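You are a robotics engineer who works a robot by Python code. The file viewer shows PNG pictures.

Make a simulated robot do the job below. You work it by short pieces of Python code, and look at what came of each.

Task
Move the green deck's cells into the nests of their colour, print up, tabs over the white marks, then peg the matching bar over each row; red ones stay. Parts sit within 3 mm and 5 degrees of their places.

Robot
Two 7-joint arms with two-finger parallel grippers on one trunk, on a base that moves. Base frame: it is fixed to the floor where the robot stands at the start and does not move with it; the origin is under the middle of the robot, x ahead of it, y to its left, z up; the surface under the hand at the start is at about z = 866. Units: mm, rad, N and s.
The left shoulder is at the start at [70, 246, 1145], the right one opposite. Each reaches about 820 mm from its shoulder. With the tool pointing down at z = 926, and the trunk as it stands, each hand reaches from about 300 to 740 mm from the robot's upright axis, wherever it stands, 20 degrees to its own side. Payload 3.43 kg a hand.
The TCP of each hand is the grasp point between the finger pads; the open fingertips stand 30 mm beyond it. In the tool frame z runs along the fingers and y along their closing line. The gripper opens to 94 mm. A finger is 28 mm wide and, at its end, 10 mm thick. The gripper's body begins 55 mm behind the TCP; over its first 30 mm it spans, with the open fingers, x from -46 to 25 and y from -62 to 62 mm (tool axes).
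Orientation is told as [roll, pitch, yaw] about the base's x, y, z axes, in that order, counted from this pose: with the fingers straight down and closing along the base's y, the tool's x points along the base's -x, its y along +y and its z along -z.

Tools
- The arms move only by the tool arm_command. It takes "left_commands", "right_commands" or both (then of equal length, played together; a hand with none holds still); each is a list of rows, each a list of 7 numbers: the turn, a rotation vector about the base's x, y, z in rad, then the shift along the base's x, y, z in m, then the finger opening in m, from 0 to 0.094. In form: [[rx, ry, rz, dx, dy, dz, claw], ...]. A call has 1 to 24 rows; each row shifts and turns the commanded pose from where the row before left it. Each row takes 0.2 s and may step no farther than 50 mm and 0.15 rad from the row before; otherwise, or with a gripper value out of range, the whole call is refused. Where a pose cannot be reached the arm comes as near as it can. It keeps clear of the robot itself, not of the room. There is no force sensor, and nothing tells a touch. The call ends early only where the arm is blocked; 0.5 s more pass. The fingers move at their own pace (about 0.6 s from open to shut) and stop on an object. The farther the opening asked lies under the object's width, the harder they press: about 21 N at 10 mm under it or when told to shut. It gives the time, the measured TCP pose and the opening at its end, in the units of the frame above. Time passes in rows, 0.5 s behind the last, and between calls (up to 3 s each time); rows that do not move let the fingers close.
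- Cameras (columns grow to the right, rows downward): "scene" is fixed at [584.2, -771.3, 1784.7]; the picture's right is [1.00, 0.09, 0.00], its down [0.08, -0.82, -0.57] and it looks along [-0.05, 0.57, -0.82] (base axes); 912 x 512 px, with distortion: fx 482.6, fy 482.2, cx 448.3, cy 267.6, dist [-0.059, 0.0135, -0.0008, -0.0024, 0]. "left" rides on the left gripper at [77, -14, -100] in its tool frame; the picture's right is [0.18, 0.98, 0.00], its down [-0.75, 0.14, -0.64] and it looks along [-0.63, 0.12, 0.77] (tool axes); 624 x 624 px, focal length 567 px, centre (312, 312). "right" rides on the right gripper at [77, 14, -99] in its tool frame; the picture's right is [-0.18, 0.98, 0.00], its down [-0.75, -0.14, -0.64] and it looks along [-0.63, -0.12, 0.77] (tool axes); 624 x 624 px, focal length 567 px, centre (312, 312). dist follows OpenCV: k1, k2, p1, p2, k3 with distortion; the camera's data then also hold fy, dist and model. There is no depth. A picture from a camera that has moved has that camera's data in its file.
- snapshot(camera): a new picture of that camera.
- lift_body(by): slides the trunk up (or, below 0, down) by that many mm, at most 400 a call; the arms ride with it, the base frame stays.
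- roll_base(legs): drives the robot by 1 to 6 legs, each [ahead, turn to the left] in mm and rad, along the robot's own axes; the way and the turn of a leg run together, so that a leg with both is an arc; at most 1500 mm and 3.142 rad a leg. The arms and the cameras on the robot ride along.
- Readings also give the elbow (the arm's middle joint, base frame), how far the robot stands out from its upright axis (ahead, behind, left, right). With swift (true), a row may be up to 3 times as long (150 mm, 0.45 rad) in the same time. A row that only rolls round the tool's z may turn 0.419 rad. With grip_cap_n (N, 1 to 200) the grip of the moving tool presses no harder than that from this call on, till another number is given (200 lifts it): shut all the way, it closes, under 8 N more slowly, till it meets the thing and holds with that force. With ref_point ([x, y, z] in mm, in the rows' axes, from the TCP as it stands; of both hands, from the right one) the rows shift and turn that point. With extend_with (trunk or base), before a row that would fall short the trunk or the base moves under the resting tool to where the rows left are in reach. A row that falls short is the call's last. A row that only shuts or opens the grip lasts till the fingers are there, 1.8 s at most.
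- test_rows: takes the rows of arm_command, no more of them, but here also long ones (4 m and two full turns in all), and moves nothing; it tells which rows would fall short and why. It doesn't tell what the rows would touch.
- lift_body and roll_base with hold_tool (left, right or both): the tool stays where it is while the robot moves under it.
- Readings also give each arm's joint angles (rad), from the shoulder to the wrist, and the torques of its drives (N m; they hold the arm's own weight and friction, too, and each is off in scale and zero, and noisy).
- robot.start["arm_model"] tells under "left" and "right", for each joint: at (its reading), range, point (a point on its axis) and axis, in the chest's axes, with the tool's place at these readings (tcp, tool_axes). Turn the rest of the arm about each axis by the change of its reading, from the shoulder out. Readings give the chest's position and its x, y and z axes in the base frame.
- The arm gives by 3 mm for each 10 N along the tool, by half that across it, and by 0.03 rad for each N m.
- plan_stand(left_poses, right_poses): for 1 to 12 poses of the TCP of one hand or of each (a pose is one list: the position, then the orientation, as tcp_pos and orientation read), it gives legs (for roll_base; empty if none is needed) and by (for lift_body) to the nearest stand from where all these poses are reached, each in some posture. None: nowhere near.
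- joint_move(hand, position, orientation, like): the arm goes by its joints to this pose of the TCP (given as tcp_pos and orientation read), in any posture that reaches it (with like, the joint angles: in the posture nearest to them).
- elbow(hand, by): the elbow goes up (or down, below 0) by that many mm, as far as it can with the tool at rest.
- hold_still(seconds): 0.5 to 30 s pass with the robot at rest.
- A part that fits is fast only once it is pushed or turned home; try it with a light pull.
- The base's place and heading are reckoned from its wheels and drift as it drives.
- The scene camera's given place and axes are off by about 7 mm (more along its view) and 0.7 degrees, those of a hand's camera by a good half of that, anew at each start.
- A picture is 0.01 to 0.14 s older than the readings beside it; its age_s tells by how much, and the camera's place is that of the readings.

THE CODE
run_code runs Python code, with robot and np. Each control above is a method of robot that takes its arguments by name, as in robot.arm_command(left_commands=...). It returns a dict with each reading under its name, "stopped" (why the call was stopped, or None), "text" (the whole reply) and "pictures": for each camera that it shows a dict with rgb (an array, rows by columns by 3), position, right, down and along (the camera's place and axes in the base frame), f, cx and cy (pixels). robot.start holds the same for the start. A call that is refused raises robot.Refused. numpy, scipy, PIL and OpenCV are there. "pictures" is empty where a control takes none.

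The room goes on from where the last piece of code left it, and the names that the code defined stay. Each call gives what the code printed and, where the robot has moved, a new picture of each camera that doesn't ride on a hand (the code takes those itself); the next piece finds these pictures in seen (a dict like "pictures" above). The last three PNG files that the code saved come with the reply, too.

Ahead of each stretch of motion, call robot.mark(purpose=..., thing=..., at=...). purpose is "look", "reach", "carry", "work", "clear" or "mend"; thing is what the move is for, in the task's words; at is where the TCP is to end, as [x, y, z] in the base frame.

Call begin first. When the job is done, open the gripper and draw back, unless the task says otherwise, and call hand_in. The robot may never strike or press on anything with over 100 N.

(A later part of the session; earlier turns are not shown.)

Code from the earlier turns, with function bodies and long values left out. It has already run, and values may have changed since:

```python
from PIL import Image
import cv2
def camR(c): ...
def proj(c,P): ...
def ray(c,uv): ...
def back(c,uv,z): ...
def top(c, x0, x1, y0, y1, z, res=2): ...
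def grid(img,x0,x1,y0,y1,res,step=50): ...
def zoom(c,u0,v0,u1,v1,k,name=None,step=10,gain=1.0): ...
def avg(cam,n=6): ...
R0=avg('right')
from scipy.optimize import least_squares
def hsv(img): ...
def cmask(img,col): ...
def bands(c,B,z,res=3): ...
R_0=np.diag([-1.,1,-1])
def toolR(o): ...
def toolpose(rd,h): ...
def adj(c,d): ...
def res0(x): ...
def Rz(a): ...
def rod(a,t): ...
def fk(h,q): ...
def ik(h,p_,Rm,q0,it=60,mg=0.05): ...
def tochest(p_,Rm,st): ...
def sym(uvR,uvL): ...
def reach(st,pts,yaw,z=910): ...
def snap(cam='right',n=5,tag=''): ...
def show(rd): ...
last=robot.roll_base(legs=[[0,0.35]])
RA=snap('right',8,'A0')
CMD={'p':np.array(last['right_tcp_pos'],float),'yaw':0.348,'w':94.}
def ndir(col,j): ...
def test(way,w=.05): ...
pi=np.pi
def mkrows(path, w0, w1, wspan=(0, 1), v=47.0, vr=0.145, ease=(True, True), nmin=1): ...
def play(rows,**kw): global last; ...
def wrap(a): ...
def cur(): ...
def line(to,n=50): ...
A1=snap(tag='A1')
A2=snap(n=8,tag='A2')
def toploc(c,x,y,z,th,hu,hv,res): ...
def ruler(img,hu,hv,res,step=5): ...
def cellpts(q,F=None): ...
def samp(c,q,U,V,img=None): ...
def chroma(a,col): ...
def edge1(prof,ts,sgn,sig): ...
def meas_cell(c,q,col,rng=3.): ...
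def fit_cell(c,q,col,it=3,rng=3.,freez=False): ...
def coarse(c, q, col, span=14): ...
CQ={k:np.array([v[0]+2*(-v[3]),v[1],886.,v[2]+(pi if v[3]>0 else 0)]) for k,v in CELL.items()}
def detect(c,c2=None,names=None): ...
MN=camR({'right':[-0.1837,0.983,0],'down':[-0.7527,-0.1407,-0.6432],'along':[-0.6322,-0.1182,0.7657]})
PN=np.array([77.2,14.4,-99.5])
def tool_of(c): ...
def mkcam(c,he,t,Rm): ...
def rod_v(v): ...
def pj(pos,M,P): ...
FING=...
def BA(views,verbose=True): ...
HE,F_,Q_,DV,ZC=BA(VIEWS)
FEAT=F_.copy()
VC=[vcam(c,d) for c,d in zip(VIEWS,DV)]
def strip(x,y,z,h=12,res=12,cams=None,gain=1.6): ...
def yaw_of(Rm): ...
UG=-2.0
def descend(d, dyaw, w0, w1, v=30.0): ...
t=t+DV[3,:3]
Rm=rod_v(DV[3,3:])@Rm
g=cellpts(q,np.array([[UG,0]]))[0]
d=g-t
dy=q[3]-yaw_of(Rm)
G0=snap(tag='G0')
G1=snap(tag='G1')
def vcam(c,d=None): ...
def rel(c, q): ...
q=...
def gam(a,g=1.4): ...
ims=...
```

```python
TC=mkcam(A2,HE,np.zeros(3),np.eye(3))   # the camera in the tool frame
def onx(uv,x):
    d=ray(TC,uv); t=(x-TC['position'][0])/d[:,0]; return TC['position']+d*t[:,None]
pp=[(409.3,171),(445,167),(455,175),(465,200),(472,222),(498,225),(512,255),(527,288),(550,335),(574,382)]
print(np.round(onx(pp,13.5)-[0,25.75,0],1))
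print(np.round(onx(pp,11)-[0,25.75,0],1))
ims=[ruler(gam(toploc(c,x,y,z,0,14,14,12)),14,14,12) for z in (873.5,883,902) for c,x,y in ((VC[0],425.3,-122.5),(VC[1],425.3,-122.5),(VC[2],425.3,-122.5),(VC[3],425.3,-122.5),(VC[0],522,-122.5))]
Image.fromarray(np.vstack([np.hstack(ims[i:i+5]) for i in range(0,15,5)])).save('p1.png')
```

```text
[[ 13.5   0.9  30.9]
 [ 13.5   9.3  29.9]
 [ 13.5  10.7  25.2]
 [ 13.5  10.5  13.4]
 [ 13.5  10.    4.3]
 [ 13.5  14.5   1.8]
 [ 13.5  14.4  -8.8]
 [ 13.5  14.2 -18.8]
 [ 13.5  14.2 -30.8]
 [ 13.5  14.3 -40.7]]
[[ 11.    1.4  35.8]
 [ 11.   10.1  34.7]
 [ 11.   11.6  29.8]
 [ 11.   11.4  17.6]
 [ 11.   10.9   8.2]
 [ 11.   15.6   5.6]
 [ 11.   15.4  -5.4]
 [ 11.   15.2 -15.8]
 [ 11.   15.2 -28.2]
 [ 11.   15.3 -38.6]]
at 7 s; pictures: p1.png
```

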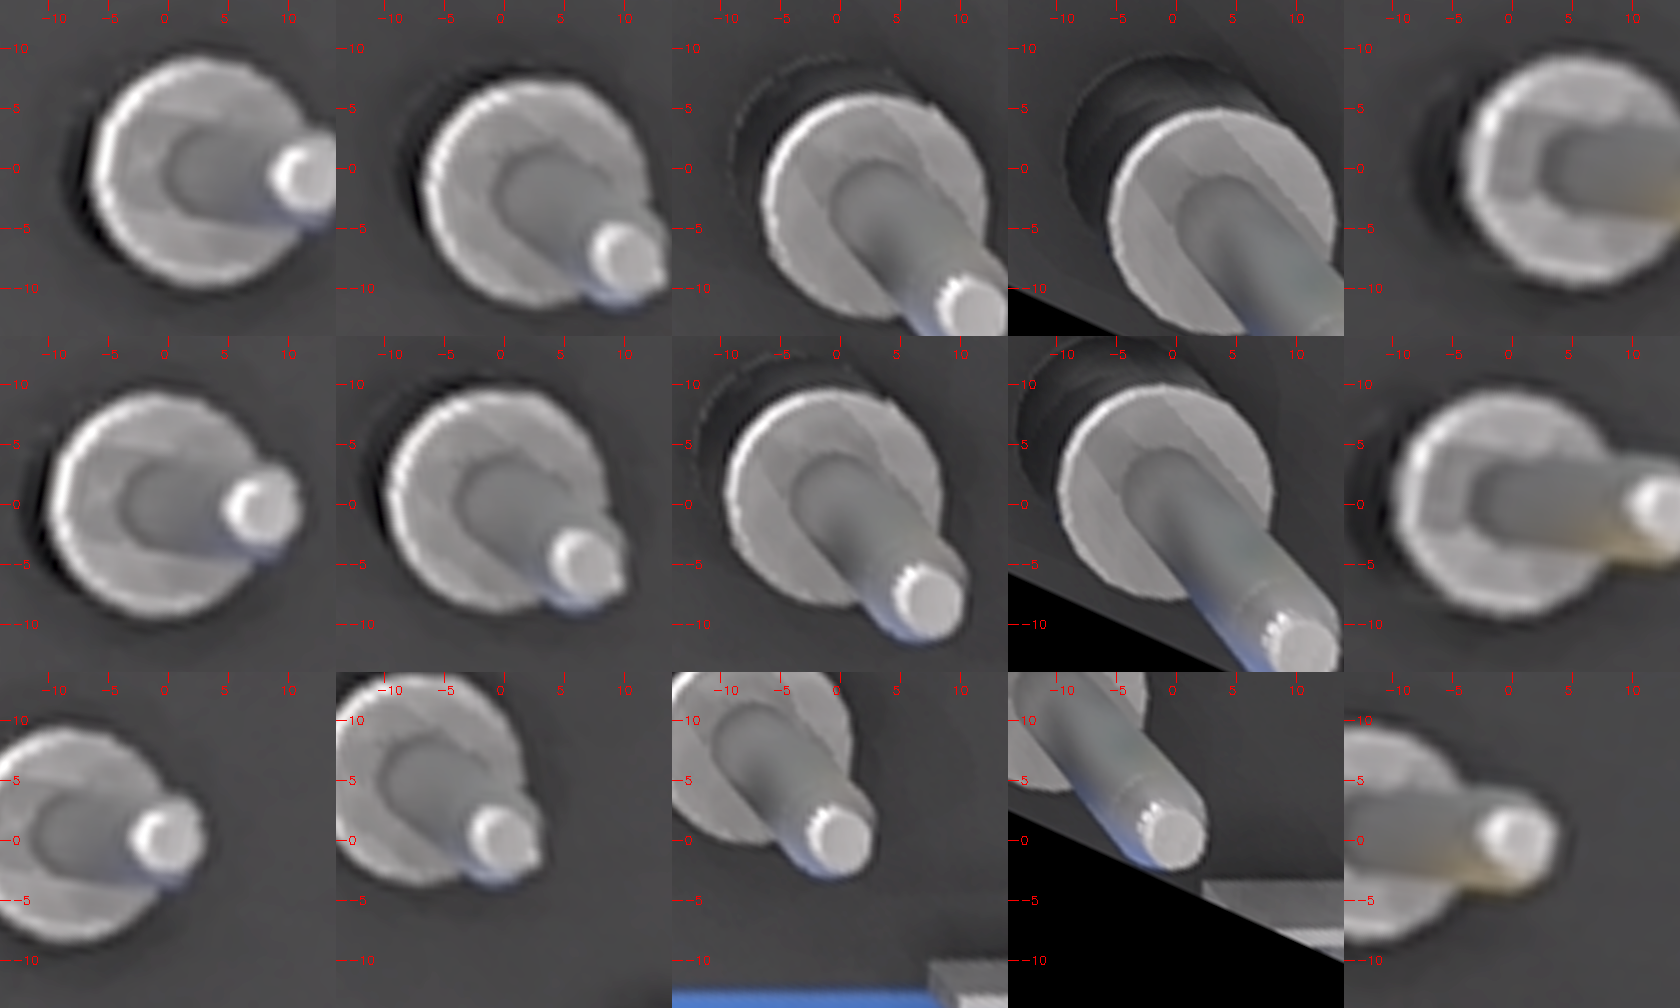

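```python
def sstep(a): a=np.clip(a,0,1); return a*a*(3-2*a)
def arch(to,zc=950.,via=None,up=14.,down=8.,r=32.,n=240):
    # rise straight by 'up', round the corner, cross at zc, round the corner, come down straight by 'down'
    a=cur(); b=np.array(to,float); s_=np.linspace(0,1,n)
    if via is None: XY=a[:2]+(b[:2]-a[:2])*s_[:,None]
    else:
        v=np.array(via,float); XY=((1-s_)**2)[:,None]*a[:2]+(2*s_*(1-s_))[:,None]*v+(s_**2)[:,None]*b[:2]
    L=np.r_[0,np.cumsum(np.linalg.norm(np.diff(XY,axis=0),axis=1))]; T=L[-1]
    l=T*(1-np.cos(pi*s_))/2
    XY=np.c_[np.interp(l,L,XY[:,0]),np.interp(l,L,XY[:,1])]
    r=min(r,T/2); z0=min(a[2]+up,max(zc,a[2])); z1=min(b[2]+down,max(zc,b[2]))
    ell=lambda x:np.sqrt(1-(1-np.clip(x,0,1))**2)
    z=zc+(z0-zc)*(1-ell(l/r))+(z1-zc)*(1-ell((T-l)/r))
    d=np.r_[0,np.cumsum(np.linalg.norm(np.diff(np.c_[XY,z],axis=0),axis=1))]
    yw=a[3]+(b[3]-a[3])*d/d[-1]
    mid=np.c_[XY,z,yw]; k=np.linspace(0,1,12)[:,None]
    return np.vstack([a+(mid[0]-a)*k,mid,mid[-1]+(b-mid[-1])*k])
tgt=[522.6+2,-529.6,950,-pi+.003]
rows=mkrows(arch(tgt,zc=955,down=0),32,32,vr=.149); print(len(rows)); print(robot.test_rows(right_commands=rows[:24])['text'])
robot.mark(purpose='carry',thing='yellow cell',at=[524.,-529.6,905.])
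play(rows)
H1=snap(n=8,tag='H1'); Image.fromarray(H1['rgb']).resize((1248,1248),Image.LANCZOS).save('p1.png')
```

```text
23
every row is in reach
  t 12.3 n 23 cmd [ 524.6 -529.6  950. ] -3.139 err [ 0.6 -1.1 -0.3] [-0.003, -0.003] -0.001 w 39.5 q [ 2.56  2.    0.97  1.51  0.27  2.39 -0.99] cz 1144.2
at 12 s; pictures: scene, p1.png
```

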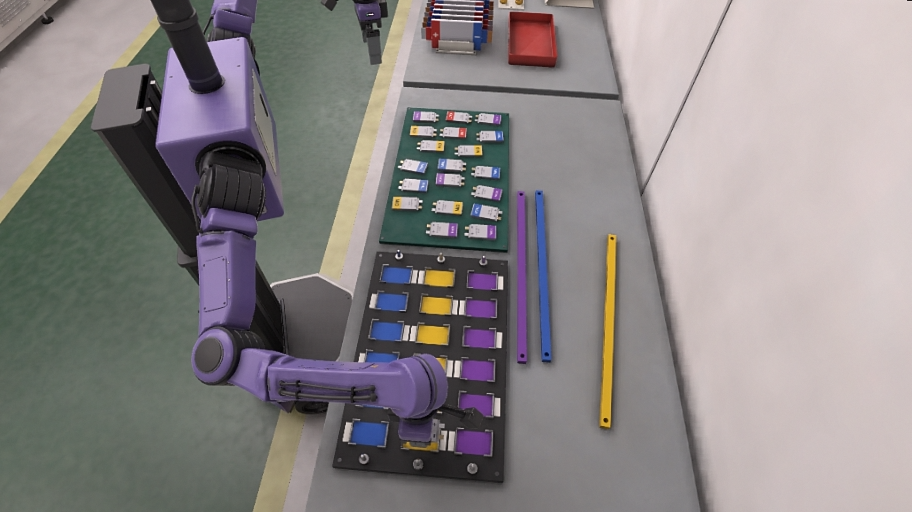

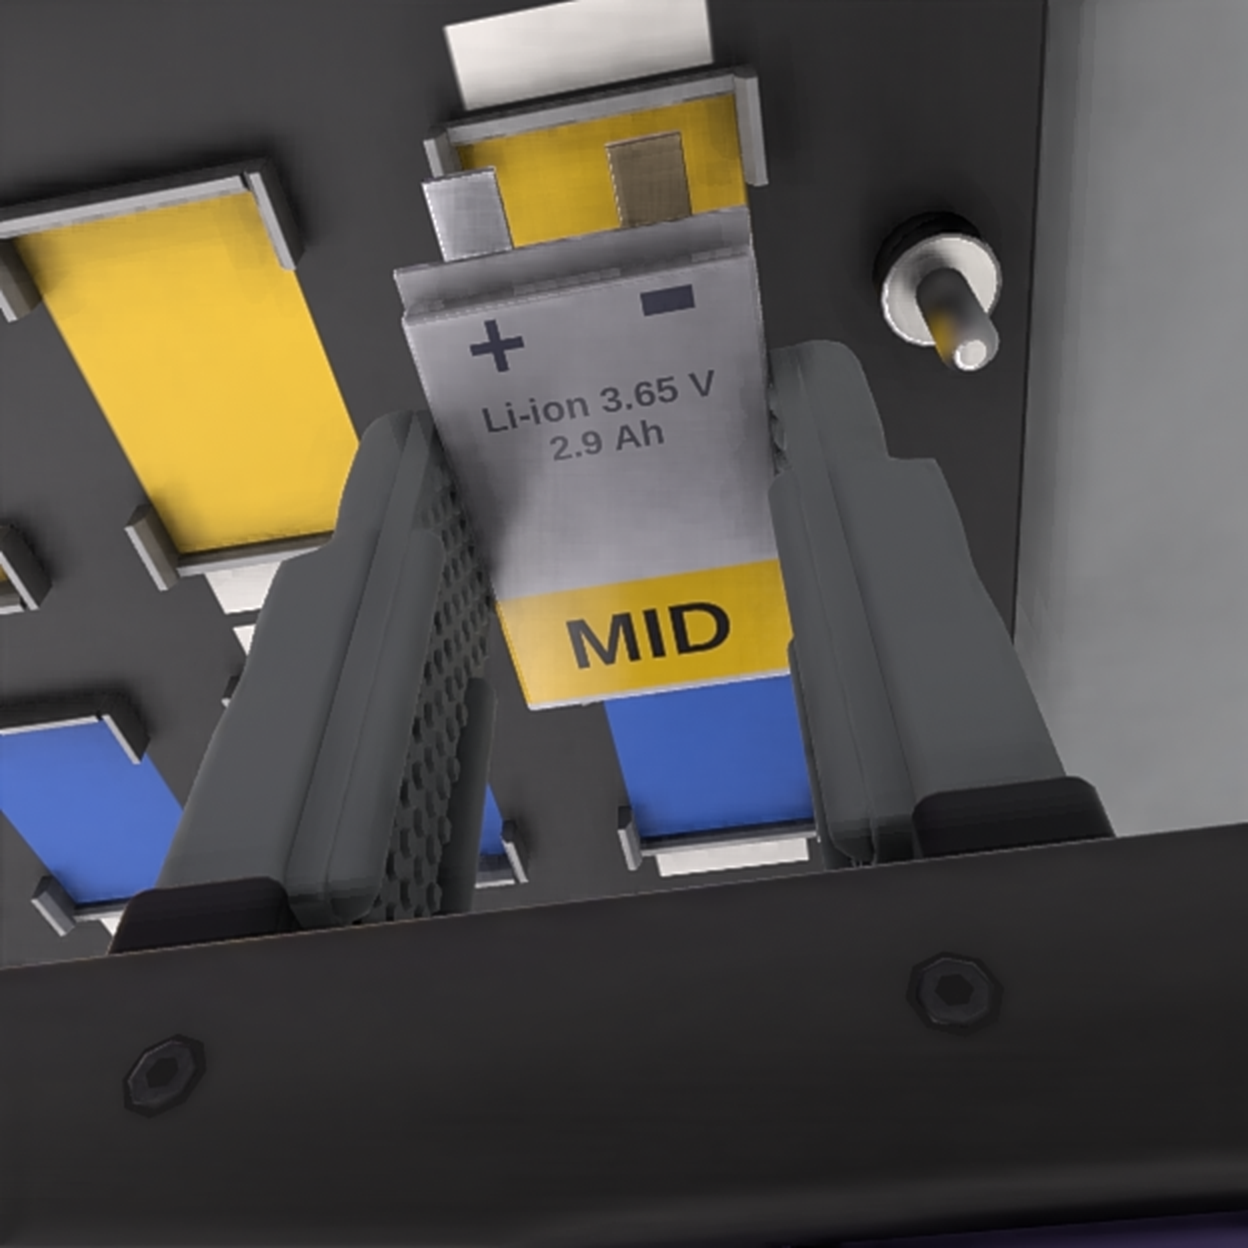

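```python
TR=dict(x0=425.0,y0=-169.6,px=96.7,py=72.,yaw=.003,z=873.5,hw=20.8,hl=31.7,mo=46.8,mw=18.1)
TK=list(TR)
FILLED={}
COLS='byp'
def traypt(T,i,j,u,v):
    a=i*T['px']+u; b=-j*T['py']+v; cs,sn=np.cos(T['yaw']),np.sin(T['yaw'])
    return np.stack([T['x0']+a*cs-b*sn,T['y0']+a*sn+b*cs,np.zeros_like(a+b)+T['z']],-1)
def gmask(w,held=None):
    m=np.zeros((624,624),np.uint8); TCc=mkcam(A2,HE,np.zeros(3),np.eye(3))
    def box(xs,ys,zs):
        P=np.array([[x,y,z] for x in xs for y in ys for z in zs],float)
        cv2.fillConvexPoly(m,cv2.convexHull(np.round(proj(TCc,P)).astype(np.int32)),1)
    for sg in (-1,1):
        box((-15,15),(sg*(w/2-1),sg*(w/2+11.5)),(-55,31.5)); box((-15,15),(sg*(w/2-1),sg*(w/2+16)),(-55,5))
    cv2.fillConvexPoly(m,np.array([[0,440],[624,385],[624,624],[0,624]],np.int32),1) if False else None
    cv2.fillConvexPoly(m,np.array([[0,478],[624,407],[624,624],[0,624]],np.int32),1)
    for sg in (-1,1): box((-18,18),(sg*(w/2),sg*(w/2+18)),(-55,-37))
    if held is not None:   # held: +1 tabs toward the camera, -1 away
        box((-33*held,37*held),(-21,21),(23,32)); box((30*held,47*held),(-15,15),(26,30))
    return cv2.dilate(m,np.ones((5,5),np.uint8))
def epos(T,E):
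    # E rows: i,j,kind,sign,along ; kinds: 0 floor side,1 floor end,2 mark outer,3 mark side
    i,j,k,sg,al=E.T
    u=np.where(k==0,al,np.where(k==1,sg*T['hl'],np.where(k==2,sg*T['mo'],al)))
    v=np.where(k==0,sg*T['hw'],np.where(k==3,sg*T['mw'],al))
    isu=(k==1)|(k==2); cs,sn=np.cos(T['yaw']),np.sin(T['yaw'])
    n=np.where(isu[:,None],[cs,sn,0],[-sn,cs,0])*sg[:,None]
    return traypt(T,i,j,u,v),n
def meas_tray(cc,mask,filled,rng=3.,kinds=(0,1,2,3)):
    E=[]
    for i,col in enumerate(COLS):
        for j in range(6):
            ce=traypt(TR,i,j,np.array(0.),np.array(0.)); far=np.sign(ce[0]-cc['position'][0]); d=ndir(col,j); fl=(col,j) in filled
            if not fl:
                E+=[[i,j,0,sg,far*a] for sg in(-1,1) for a in (-8,-2,4,10,15)]
                E+=[[i,j,1,far,a] for a in (-11,-5.5,0,5.5,11)]
            E+=[[i,j,2,d,a] for a in ((-15,-8,0,8,15) if not fl or d!=far else (0,))]
            E+=[[i,j,3,sg,d*a] for sg in(-1,1) for a in ((41,44.5) if d!=far else (44.5,))]
    E=np.array([e for e in E if e[2] in kinds],float); P,n=epos(TR,E); img=cc['rgb'].astype(np.float32); out=[]
    ts=np.arange(-rng-1,rng+1+1e-6,.1)
    for e,p_,nn in zip(E,P,n):
        if (p_-cc['position'])@cc['along']<30: continue
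        t_=np.array([-nn[1],nn[0],0]); tt=ts if e[2]!=2 else ts[np.abs(ts)<2.3]
        G=p_+tt[None,:,None]*nn+np.linspace(-1.2,1.2,5)[:,None,None]*t_
        uv=proj(cc,G).astype(np.float32)
        if uv.min()<2 or uv.max()>621: continue
        if mask[uv[...,1].astype(int),uv[...,0].astype(int)].any(): continue
        a=cv2.remap(img,uv[...,0],uv[...,1],cv2.INTER_LINEAR).mean(0)
        ppm=np.linalg.norm(uv[2,-1]-uv[2,0])/(tt[-1]-tt[0])
        f=chroma(a,COLS[int(e[0])]) if e[2]<2 else a.min(-1)
        r_=edge1(f,tt,-1,max(2,6/ppm))
        if r_ is None or r_[1]<(22 if e[2]<2 else 45) or abs(r_[0])>rng: continue
        k=int(np.searchsorted(tt,r_[0])); kk=int(max(6,18/ppm)); ins,outs=a[max(k-kk,0)],a[min(k+kk,len(a)-1)]
        if e[2]>=2 and (ins.min()<140 or outs.max()>125): continue
        if e[2]==0 and outs.max()>110: continue
        out.append(np.r_[e,proj(cc,p_+r_[0]*nn),ppm])
    return np.array(out).reshape(-1,8)
def tray_res(pos,M,T,O):
    P,n=epos(T,O[:,:5]); d=np.c_[(O[:,5:7]-312)/567.2,np.ones(len(O))]@M
    X=pos+d*((T['z']-pos[2])/d[:,2])[:,None]
    return ((X-P)*n).sum(1)*O[:,7]
def locate(c,held=None,filled=None,verbose=True):
    filled=FILLED if filled is None else filled
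    if 'T' not in c: c['T']=tool_of(c)
    mask=gmask(c['rd']['right_gripper_width'],held); d=c.get('d0',np.zeros(6)).copy()
    for it,(rng,kinds) in enumerate(((4,(0,1,3)),(1.5,(0,1,2,3)),(1.,(0,1,2,3)))):
        O=meas_tray(vcam(c,d),mask,filled,rng,kinds)
        if len(O)<4: c['tray']=np.zeros((0,8)); return None
        def f(x):
            cc=vcam(c,x); return np.r_[tray_res(cc['position'],camR(cc),TR,O)/.35,x[:3]/[3,3,1.],x[3:5]/.0015,x[5]/.003]
        o=least_squares(f,d,loss='soft_l1',x_scale=[1,1,1,.003,.003,.003]); d=o.x
    c['tray']=O; c['d']=d
    if verbose: print('  loc',c.get('tag'),len(O),np.bincount(O[:,2].astype(int),minlength=4),'d',np.round(d[:3],2),np.round(d[3:],4),'rms %.2f'%np.sqrt(np.mean((o.fun[:len(O)]*.35)**2)))
    return d
def overlay(c,name=None,k=2):
    a=cv2.resize(c['rgb'],None,fx=k,fy=k,interpolation=cv2.INTER_CUBIC).copy()
    for o in c.get('tray',[]): cv2.circle(a,tuple(np.round((o[5:7]+.5)*k-.5).astype(int)),2,[(255,0,0),(0,255,0),(0,255,255),(255,0,255)][int(o[2])],-1)
    for m in list(c.get('cells',{}).values())+[c.get('inhand',{})]:
        for uv in m.values(): cv2.circle(a,tuple(np.round((uv+.5)*k-.5).astype(int)),3,(255,60,0),1)
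    if name: Image.fromarray(a).save(name)
    return a
for c in (R0,RA,A1,A2): locate(c)
locate(H1,held=1); H1['cells']={}; H1['stand']='A'
overlay(H1,'p1.png'); overlay(R0,'p2.png');
```

```text
loc None 203 [91 47 40 25] d [2.83 3.91 2.12] [-0.0085  0.0089 -0.0023] rms 0.23
  loc A0 65 [30 12 14  9] d [ 0.44  1.43 -0.03] [-0.0004  0.0029 -0.0025] rms 0.24
  loc A1 39 [11  5 14  9] d [ 0.75  0.35 -0.01] [-0.001   0.0005 -0.0038] rms 0.34
  loc H1 29 [16  6  1  6] d [-1.87  2.33  1.88] [ 0.0073 -0.0035  0.002 ] rms 0.13
at 12 s; pictures: p1.png, p2.png
```

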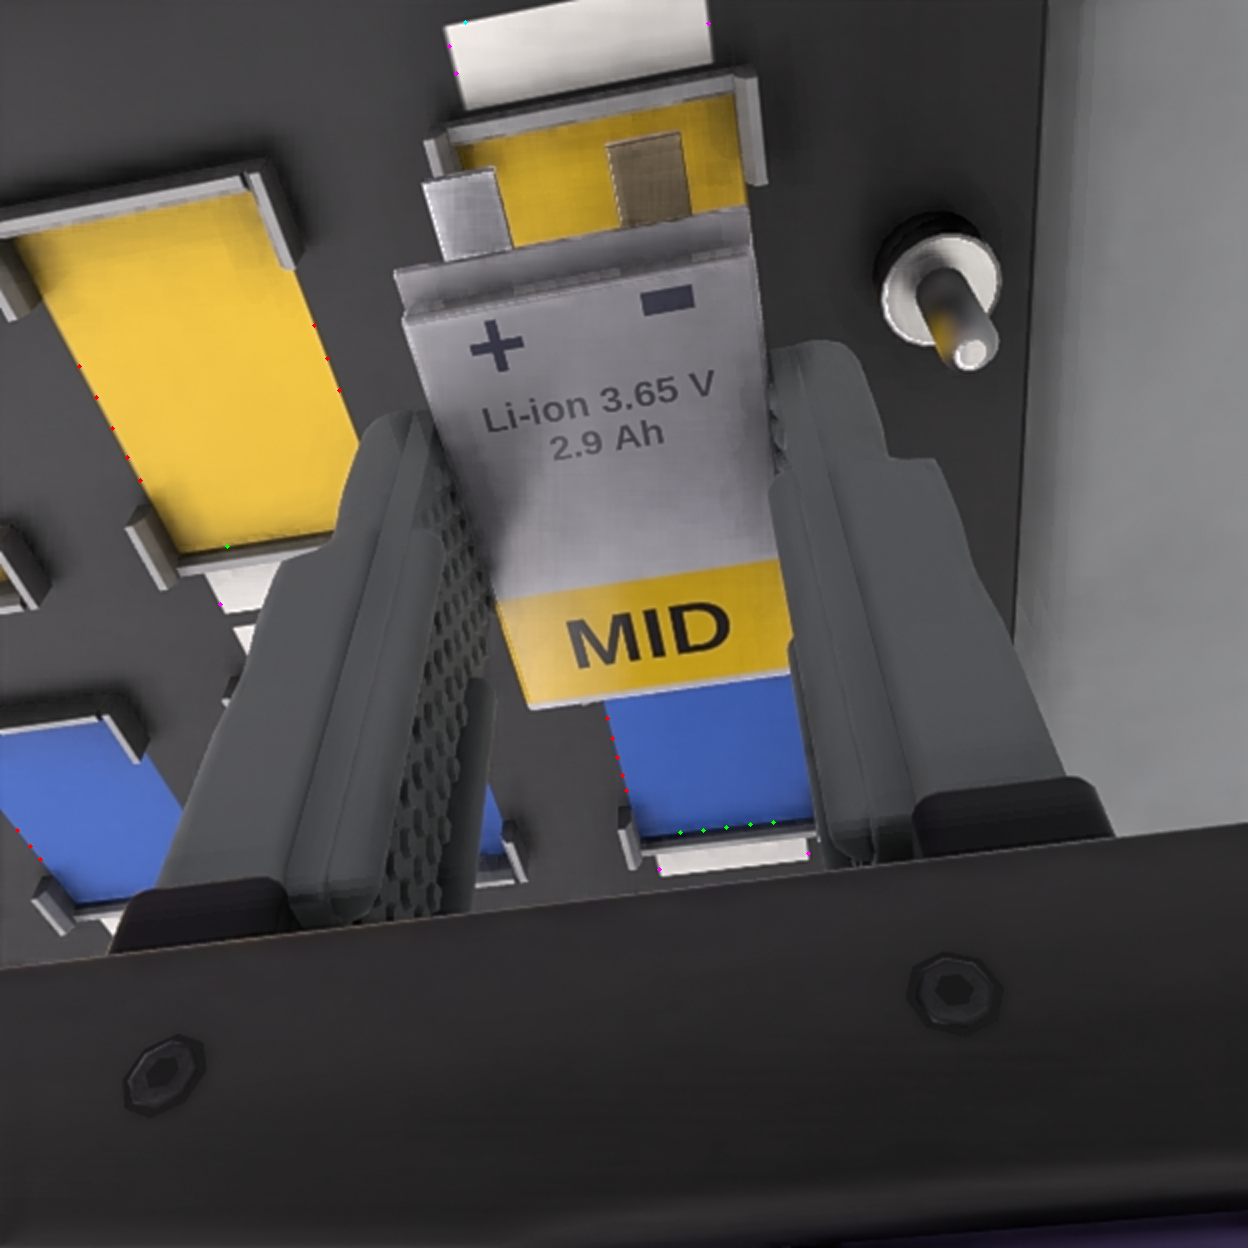

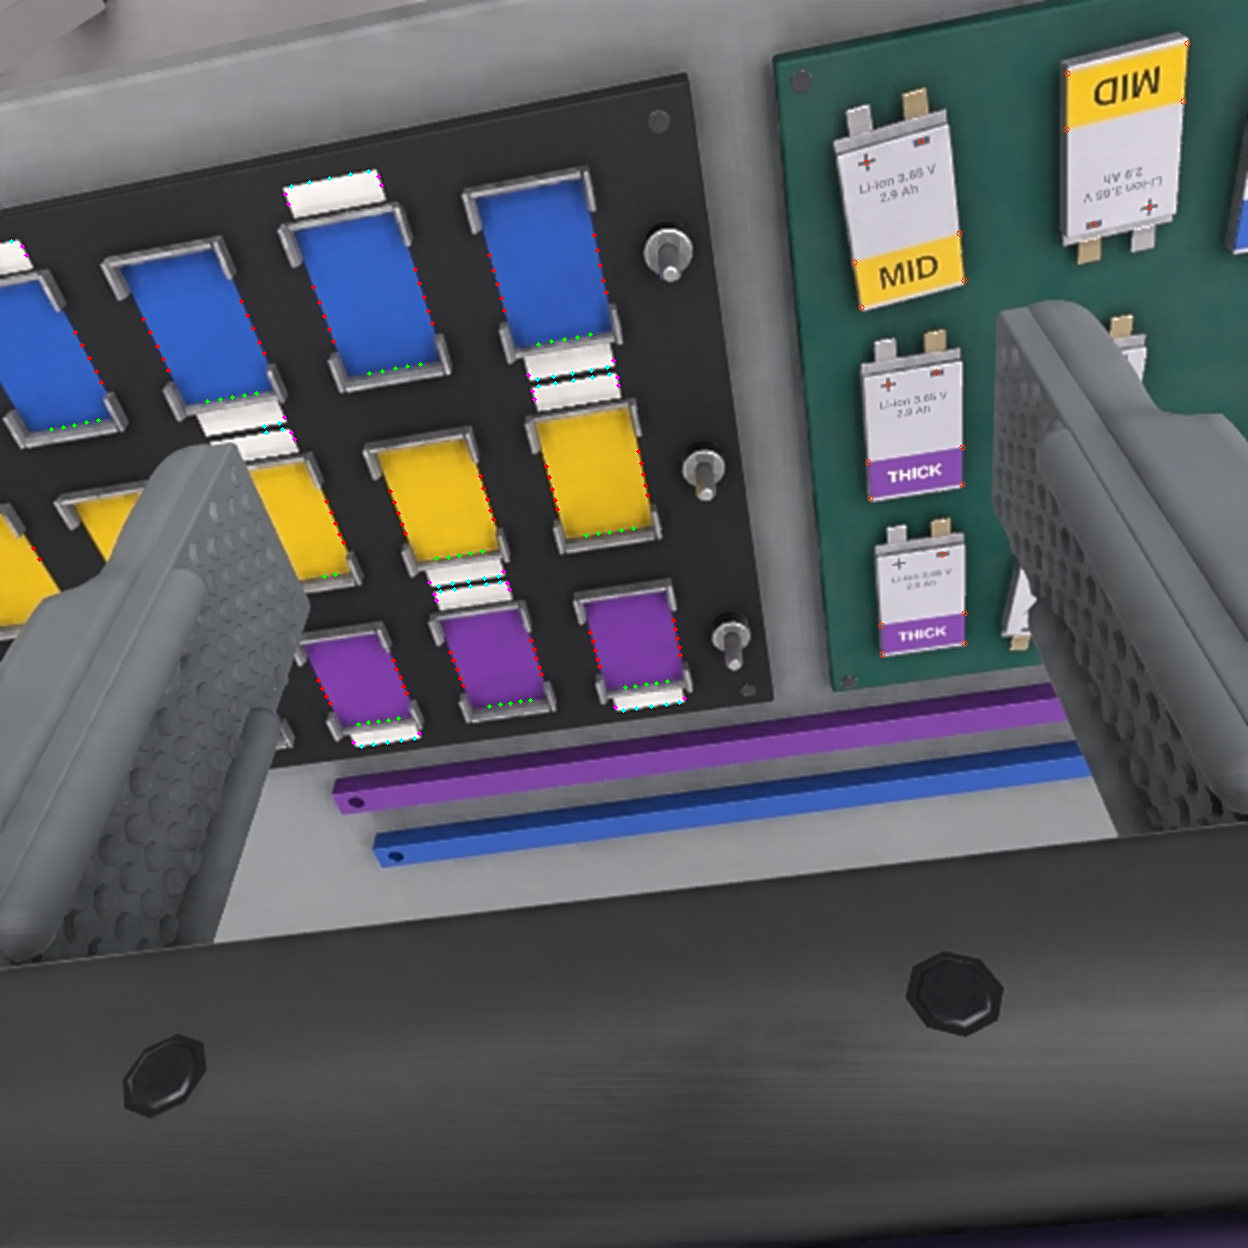

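```python
from scipy.sparse import lil_matrix
UG=0.
def BA(views,show=True,fixtilt=False):
    names=sorted({k for c in views for k in c.get('cells',{})}); nv=len(views); nT=len(TK); n0=27+nT
    x0=np.r_[HE,[13.8,.7,30],FEAT.ravel(),ZC,[1.3,.3,0],[TR[k] for k in TK],np.zeros(6*nv),np.array([CQ[k] for k in names]).ravel()]
    blocks=[]
    def res(x,mk=False):
        he=x[:6]; fg=x[6:9]; F=x[9:21].reshape(6,2); zc=dict(zip('byp',x[21:24])); bs=x[24:27]; T=dict(zip(TK,x[27:n0]))
        dv=x[n0:n0+6*nv].reshape(nv,6); Q=dict(zip(names,x[n0+6*nv:].reshape(-1,4)))
        Mh=MN@rod_v(he[3:]).T; r=[he[:3]/4,he[3:]/.007,(F-FEAT).ravel()/.5,(F.mean(0)-FEAT.mean(0))/.01,[(F[2,0]-F[3,0])/.02,(F[4,0]-F[5,0])/.02,(fg[1])/.5,(fg[2]-30)/.1],bs/[3,3,.006],(x[21:24]-880.3)/5]
        for w,sx,sy,uv in FING: r.append((pj(PN+he[:3],Mh,np.array([[sx*fg[0],sy*(w/2+fg[1]),fg[2]]]))[0]-uv)/.7)
        n=sum(len(a) for a in r)
        for vi,(c,d) in enumerate(zip(views,dv)):
            t,Rm=c['T']; t=t+d[:3]; Rm=rod_v(d[3:])@Rm
            if c.get('stand')=='0': t=Rz(bs[2])@t+[bs[0],bs[1],0]; Rm=Rz(bs[2])@Rm
            rr=[d[:3]/.7,d[3:]/.0013]
            pos=t+Rm@(PN+he[:3]); M=Mh@Rm.T
            for k,m in c.get('cells',{}).items():
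                ids=list(m); rr.append((pj(pos,M,cellpts(Q[k],F)[ids])-np.array([m[i] for i in ids])).ravel()/.3)
            if len(c.get('tray',[])): rr.append(tray_res(pos,M,T,c['tray'])/.4)
            m_=sum(len(a) for a in rr)
            if mk: blocks.append((n,n+m_,[n0+6*vi+a for a in range(6)]+[n0+6*nv+4*names.index(k)+a for k in c.get('cells',{}) for a in range(4)]))
            n+=m_; r+=rr
        r.append([(Q[k][2]-zc[k[0].lower()])/.15 for k in names])
        if mk:
            for a,k in enumerate(names): blocks.append((n+a,n+a+1,[n0+6*nv+4*a+2]))
        return np.concatenate(r)
    r0=res(x0,True); Sp=lil_matrix((len(r0),len(x0)),dtype=int); Sp[:,:n0]=1
    for a,b,cols in blocks: Sp[a:b,cols]=1
    from scipy.optimize._numdiff import approx_derivative,group_columns
    grp=(Sp.tocsc(),group_columns(Sp.tocsc()))
    jac=lambda x:approx_derivative(res,x,method='2-point',sparsity=grp,abs_step=1e-6).toarray()
    o=least_squares(res,x0,jac,x_scale='jac',loss='soft_l1',max_nfev=40); x=o.x
    sd=np.sqrt(np.diag(np.linalg.pinv(o.jac.T@o.jac)))
    print('cost',o.cost,len(o.fun)); print('he',np.round(x[:6],4),np.round(sd[:6],4)); print('finger',x[6:9]); print('F',np.round(x[9:21],2)); print('z',x[21:24],sd[21:24],'base',x[24:27])
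    print({k:(round(float(v),4),round(float(e),4)) for k,v,e in zip(TK,x[27:n0],sd[27:n0])})
    dv=x[n0:n0+6*nv].reshape(nv,6)
    for c,d in zip(views,dv):
        c['d']=c['d0']=d.copy()
        if show: print(c.get('tag'),np.round(d[:3],2),np.round(d[3:],4))
    return x[:6],x[9:21].reshape(6,2),dict(zip(names,x[n0+6*nv:].reshape(-1,4))),dict(zip(TK,x[27:n0])),x[21:24]
G0['T']=tool_of(G0); G0['cells']={'Y6':fit_cell(vcam(G0),CQ['Y6'],'y',freez=True)[1]}
VIEWS=[R0,RA,A1,A2,G0,H1]
HE,FEAT,Q_,TR,ZC=BA(VIEWS); CQ.update(Q_)
def inhand(c,col,held,verbose=True):
    # the held cell's pose, fitted in a level frame whose origin is the TCP (x away from the camera)
    cc=mkcam(c,HE,np.zeros(3),R_0); q=np.array([0,0,-24.,0 if held>0 else pi])
    bad=(3,5) if held>0 else ()
    for k in range(3):
        m=meas_cell(cc,q,col,4. if k==0 else 2.); m={i:v for i,v in m.items() if i not in bad}
        if len(m)<3: print('inhand: too few',m.keys()); return None
        ids=list(m); uv=np.array([m[i] for i in ids])
        o=least_squares(lambda x:np.r_[(proj(cc,cellpts(x)[ids])-uv).ravel()/.4,(x[2]+24)/1.5],q); q=o.x
    c['inhand']=m; c['q_in']=q
    if verbose: print('  in hand',np.round(q[:3],2),'%.4f'%((q[3]+pi/2)%pi-pi/2),ids,'rms %.2f'%(.4*np.sqrt(2*o.cost/len(ids))))
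    return q
inhand(G1,'y',1);inhand(H1,'y',1)
```

```text
cost 35.81659242653265 656
he [ 0.8031 -0.1509  3.5235 -0.0045  0.0051 -0.0036] [0.5365 0.2172 0.7665 0.0011 0.0013 0.002 ]
finger [13.82014505  0.78486725 29.99698361]
F [-25.78 -10.15 -27.59   9.83  10.14 -19.94  10.14  19.85  29.34 -19.94  29.34  19.89]
z [878.64495245 879.31457057 879.45988752] [1.41962444 0.87657623 0.91209634] base [ 1.36500522  0.36185384 -0.00058182]
{'x0': (425.6788, 0.4324), 'y0': (-171.6148, 0.3854), 'px': (97.874, 0.1758), 'py': (72.0715, 0.1062), 'yaw': (0.0012, 0.0021), 'z': (870.7786, 0.8121), 'hw': (20.897, 0.041), 'hl': (31.6864, 0.083), 'mo': (47.2563, 0.0911), 'mw': (18.1699, 0.0482)}
None [0.07 0.02 0.78] [ 0.0001 -0.0003 -0.0001]
A0 [-0.35  0.48 -0.44] [ 0.0011  0.0006 -0.0006]
A1 [ 0.1  -0.17 -0.32] [-0.0006 -0.0001  0.    ]
A2 [ 0.56 -0.71 -0.1 ] [-0.0002  0.     -0.0002]
G0 [-0.36  0.1   0.29] [-0.0002  0.0004 -0.0002]
H1 [0.03 0.15 0.04] [0.     0.0002 0.0013]
  in hand [  2.22   0.12 -23.54] 0.0033 [2, 4, 0, 1] rms 0.28
inhand: too few dict_keys([2, 4])
at 12 s; pictures: none, as the robot has not moved
```

```python
def marks(c,q,rng=2.):
    out={}; img=c['rgb'].astype(np.float32)
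    for i,(hu,hv) in enumerate(((4.0,4.6),(2.3,4.6))):
        ce=FEAT[i].copy(); ok=True
        for it in range(4):
            U,V=np.meshgrid(ce[0]+np.arange(-hu,hu+.01,.1),ce[1]+np.arange(-hv,hv+.01,.2))
            a=samp(c,q,U,V,img).mean(-1)
            if np.isnan(a).any(): ok=False;break
            bg=np.percentile(a,75); w=np.clip((bg-a)/bg-.12,0,None)
            if w.sum()<1e-3: ok=False;break
            ce=np.array([(w*U).sum(),(w*V).sum()])/w.sum()
        if ok:
            A=(w>w.max()*.4).sum()*.02
            if bg>80 and w.max()>.15 and 9<A<30 and np.abs(ce-FEAT[i]).max()<rng: out[i]=proj(c,cellpts(q,ce[None]))[0]
    return out
def meas2(cc,q,col,rng,bad=()):
    m={i:v for i,v in meas_cell(cc,q,col,rng).items() if i>1 and i not in bad}
    q2=np.array(q,float)
    if m:
        ids=list(m); q2[:2]+=(back(cc,[m[i] for i in ids],q[2])-cellpts(q)[ids])[:,:2].mean(0)
    m.update(marks(cc,q2,2.5)); return m
def inhand(c,col,held,verbose=True):
    cc=mkcam(c,HE,np.zeros(3),R_0); q=np.array([0,0,-24.,0 if held>0 else pi])
    bad=(3,5) if held>0 else ()
    for k in range(3):
        m=meas2(cc,q,col,4. if k==0 else 2.,bad)
        if len(m)<2: print('inhand: too few',m.keys()); return None
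        ids=list(m); uv=np.array([m[i] for i in ids])
        o=least_squares(lambda x:np.r_[(proj(cc,cellpts(x)[ids])-uv).ravel()/.4,(x[2]+24)/1.5,x[1]/1.,((x[3]+pi/2)%pi-pi/2)/.03],q); q=o.x
    c['inhand']=m; c['q_in']=q
    if verbose: print('  in hand',np.round(q[:3],2),'%.4f'%((q[3]+pi/2)%pi-pi/2),ids,'rms %.2f'%(.4*np.sqrt(2*o.cost/len(ids))))
    return q
inhand(G1,'y',1);qi=inhand(H1,'y',1)
locate(H1,held=1)
def tpose(c):
    t,Rm=c['T']; d=c['d']; return t+d[:3],rod_v(d[3:])@Rm
def held_world(c):
    t,Rm=tpose(c); q=c['q_in']; return t+Rm@R_0@q[:3], yaw_of(Rm)+(q[3]+pi/2)%pi-pi/2
def nestc(col,j): return traypt(TR,COLS.index(col),j,np.array(0.),np.array(0.))
print(held_world(H1),nestc('y',5),tpose(H1)[0])
n5=nestc('y',5); n4=nestc('y',4); cc=vcam(H1,H1['d'])
ims=[ruler(gam(toploc(cc,n[0],n[1],z,TR['yaw'],55,30,10)),55,30,10) for n in (n5,n4) for z in (TR['z'],TR['z']+7.5)]
Image.fromarray(np.vstack([np.hstack(ims[:2]),np.hstack(ims[2:])])).save('p1.png')
```

```text
in hand [  2.22   0.12 -23.54] 0.0033 [2, 4, 0, 1] rms 0.28
  in hand [  2.13   0.1  -23.23] -0.0002 [2, 4, 0, 1] rms 0.32
  loc H1 28 [16  6  0  6] d [-0.15  0.14 -0.05] [ 0.0004 -0.      0.0013] rms 0.21
(array([ 522.81100106, -530.7207464 ,  926.3221523 ]), np.float64(-3.1376301385849397)) [ 523.99579928 -531.85173934  870.77861834] [ 524.99578062 -530.69855088  949.55009203]
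at 12 s; pictures: none, as the robot has not moved
```

View /workdir/runs/start0/p1.png

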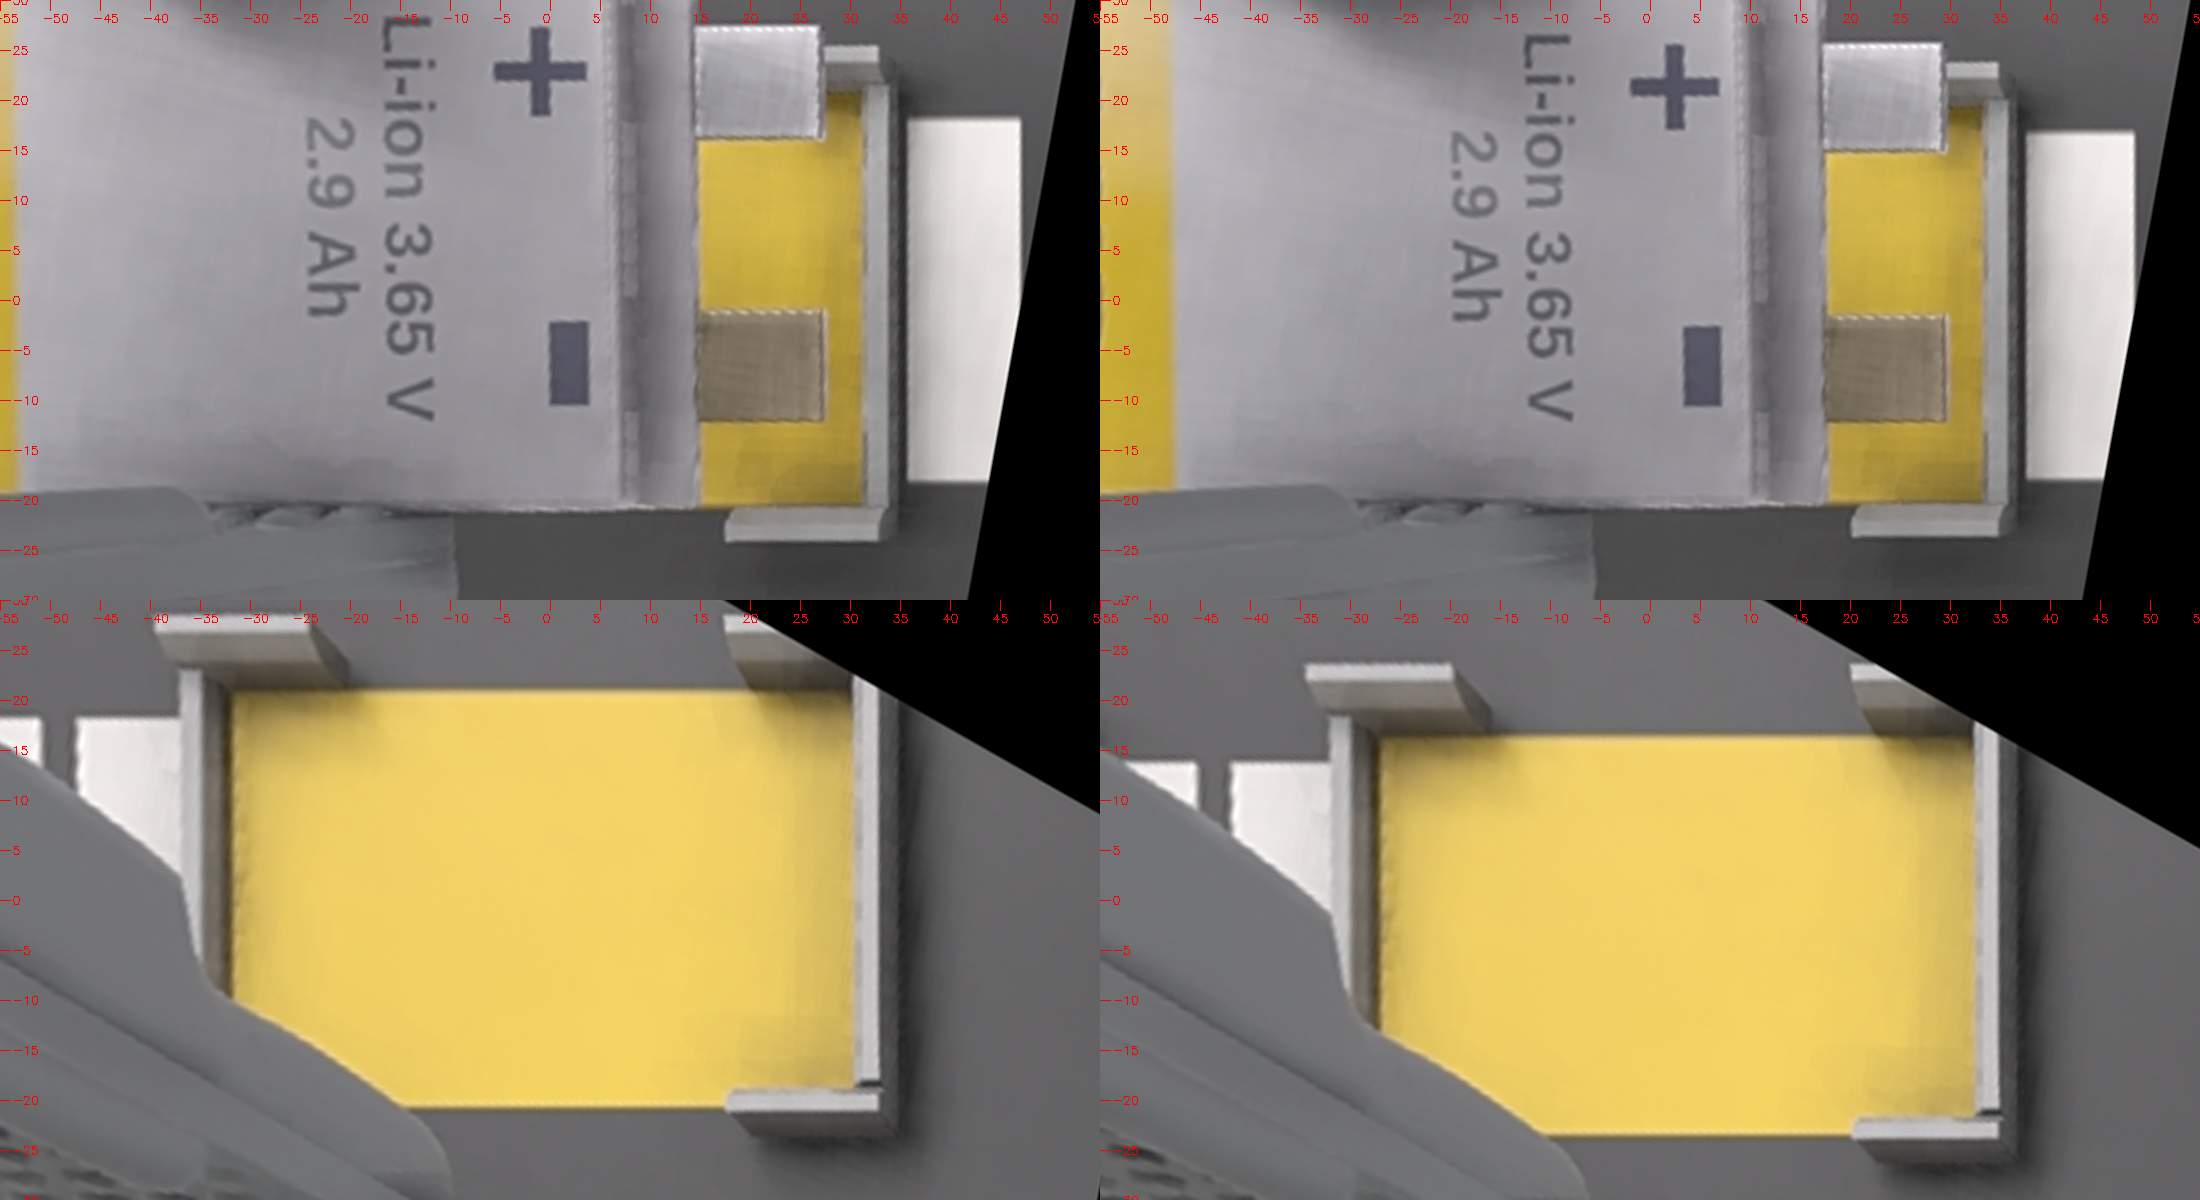

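```python
TRK=[]
def nest_err(c,col,j,held):
    inhand(c,col,held); locate(c,held=held)
    pw,yw=held_world(c); n=nestc(col,j); e=n-pw; dy=(TR['yaw']-yw+pi/2)%pi-pi/2
    t=tpose(c)[0]; TRK.append((c['tag'],cur(),t.copy(),yaw_of(tpose(c)[1]),np.array(c['rd']['right_joint angles'])))
    print('  to nest',np.round(e[:2],2),'top above floor %.2f'%-e[2],'dyaw %.4f'%dy,'| true-cmd',np.round(t-CMD['p'],2))
    return e,dy
e,dy=nest_err(H1,'y',5,1)
play(descend([e[0],e[1],e[2]+8.5+11.5],dy,32,32))
H2=snap(n=6,tag='H2'); H2['cells']={}
e,dy=nest_err(H2,'y',5,1); overlay(H2,'p1.png'); print(last['right_elbow'])
```

```text
in hand [  2.13   0.1  -23.23] -0.0002 [2, 4, 0, 1] rms 0.32
  loc H1 28 [16  6  0  6] d [-0.15  0.14 -0.05] [ 0.0004 -0.      0.0013] rms 0.21
  to nest [ 1.18 -1.13] top above floor 55.54 dyaw -0.0027 | true-cmd [ 0.4  -1.1  -0.45]
  t 13.1 n 2 cmd [ 525.8 -530.7  914.5] -3.141 err [-0.5 -0.7  1.3] [-0.004, -0.004] 0.004 w 39.5 q [ 2.62  2.05  0.88  1.5   0.29  2.3  -0.94] cz 1144.2
  in hand [  2.18   0.09 -23.33] 0.0000 [2, 4, 0, 1] rms 0.33
  loc H2 16 [8 1 4 3] d [-0.33 -0.65 -0.12] [ 0.0006 -0.0005 -0.0005] rms 0.40
  to nest [ 0.04 -0.79] top above floor 21.28 dyaw -0.0026 | true-cmd [ 0.41 -0.32  0.93]
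[203.3, -472.5, 1039.4]
at 13 s; pictures: scene, p1.png
```

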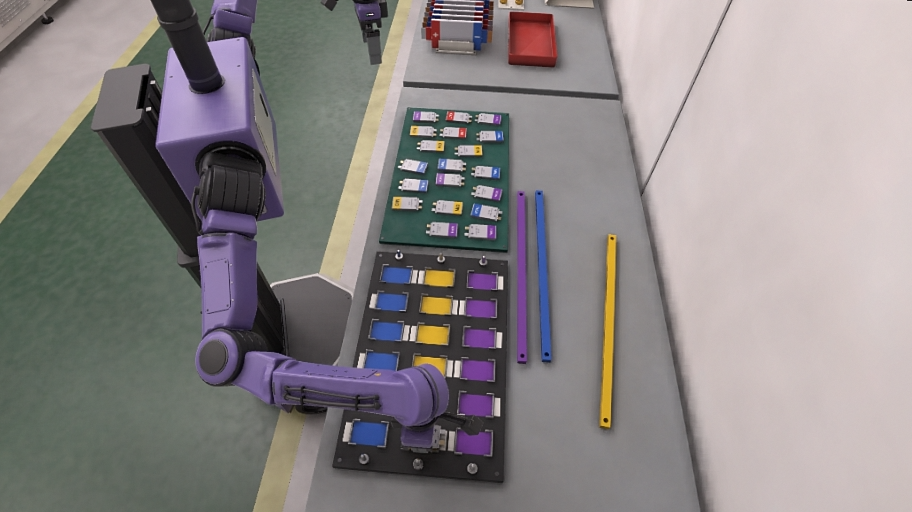

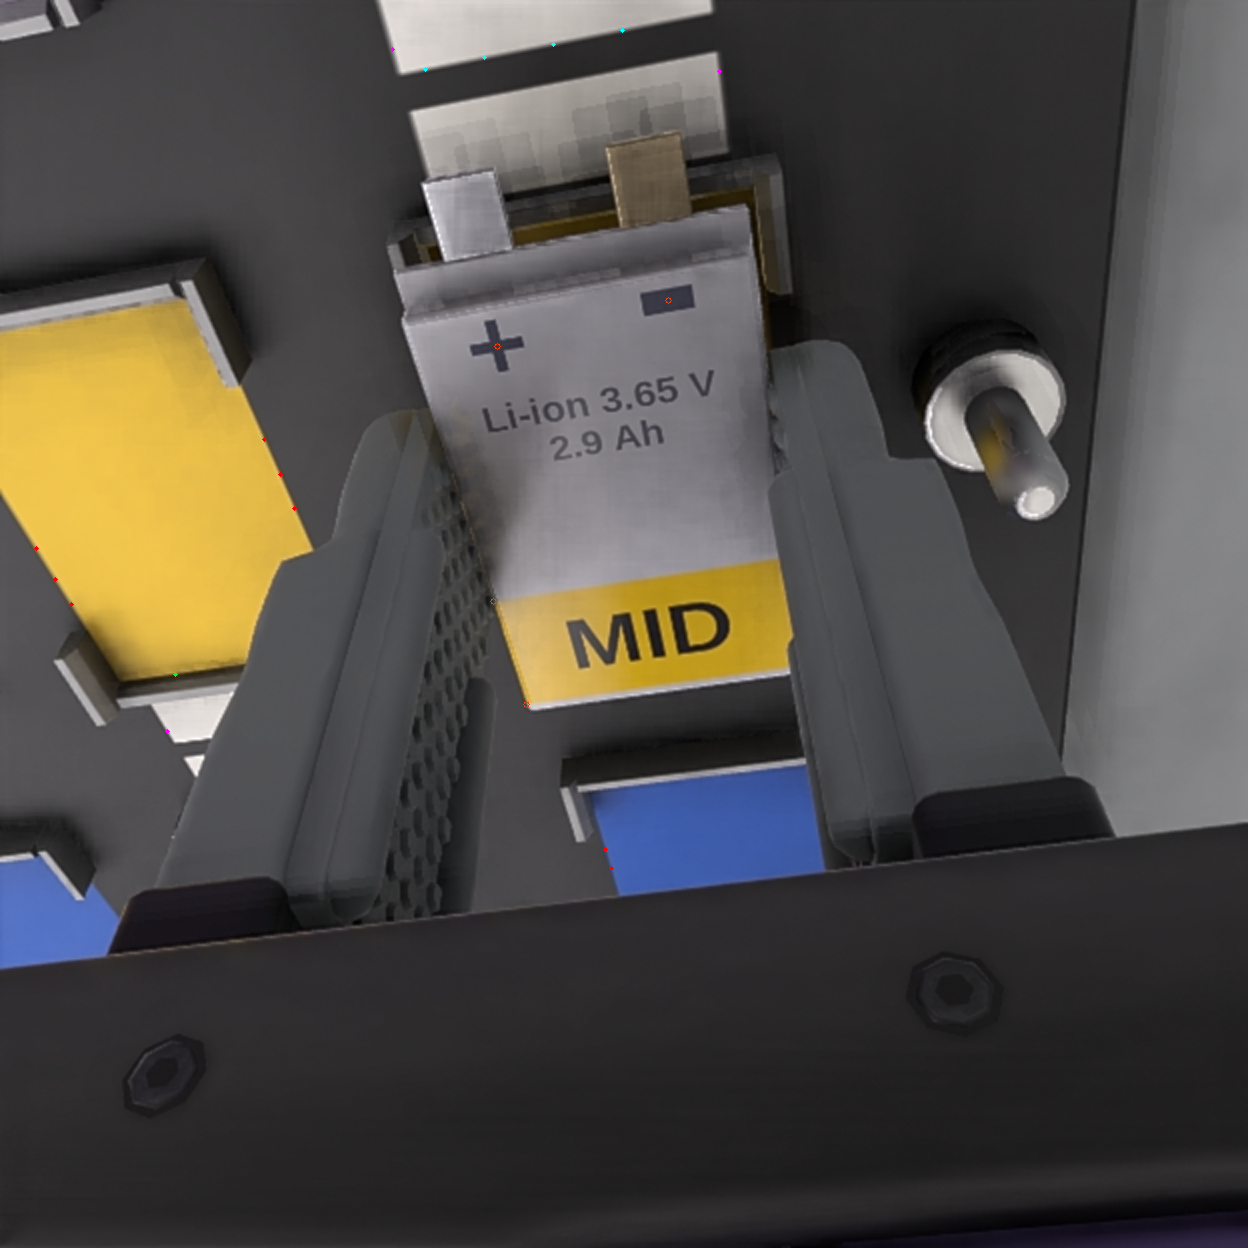

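```python
def setdown(e,dy,top=8.7):
    dz=e[2]+top
    return [[0,0,float(dy),e[0]/1000,e[1]/1000,dz*.3/1000,CMD['w']/1000],[0,0,0,0,0,dz*.4/1000,CMD['w']/1000],[0,0,0,0,0,dz*.3/1000,CMD['w']/1000]]
play(setdown(e,dy))
H3=snap(n=6,tag='H3'); H3['cells']={}
e,dy=nest_err(H3,'y',5,1); overlay(H3,'p1.png'); print(last['right_joint torques'],H2['rd']['right_joint torques'])
```

```text
t 14.1 n 3 cmd [ 525.8 -531.5  901.9] -3.144 err [0.3 0.5 1.3] [0.005, 0.002] -0.001 w 39.5 q [ 2.63  2.08  0.86  1.5   0.28  2.26 -0.92] cz 1144.3
  in hand [  2.19   0.07 -23.32] -0.0005 [2, 4, 0, 1] rms 0.36
  loc H3 13 [3 1 5 4] d [ 0.04  0.16 -0.06] [-0.0002 -0.0007 -0.0003] rms 0.41
  to nest [ 0.83 -0.75] top above floor 9.13 dyaw 0.0059 | true-cmd [-0.51  0.61  1.36]
[3.37, -14.93, 6.99, 3.03, 0.03, 0.26, -0.06] [4.19, -16.28, 8.12, 3.43, -0.03, -0.02, -0.1]
at 14 s; pictures: scene, p1.png
```

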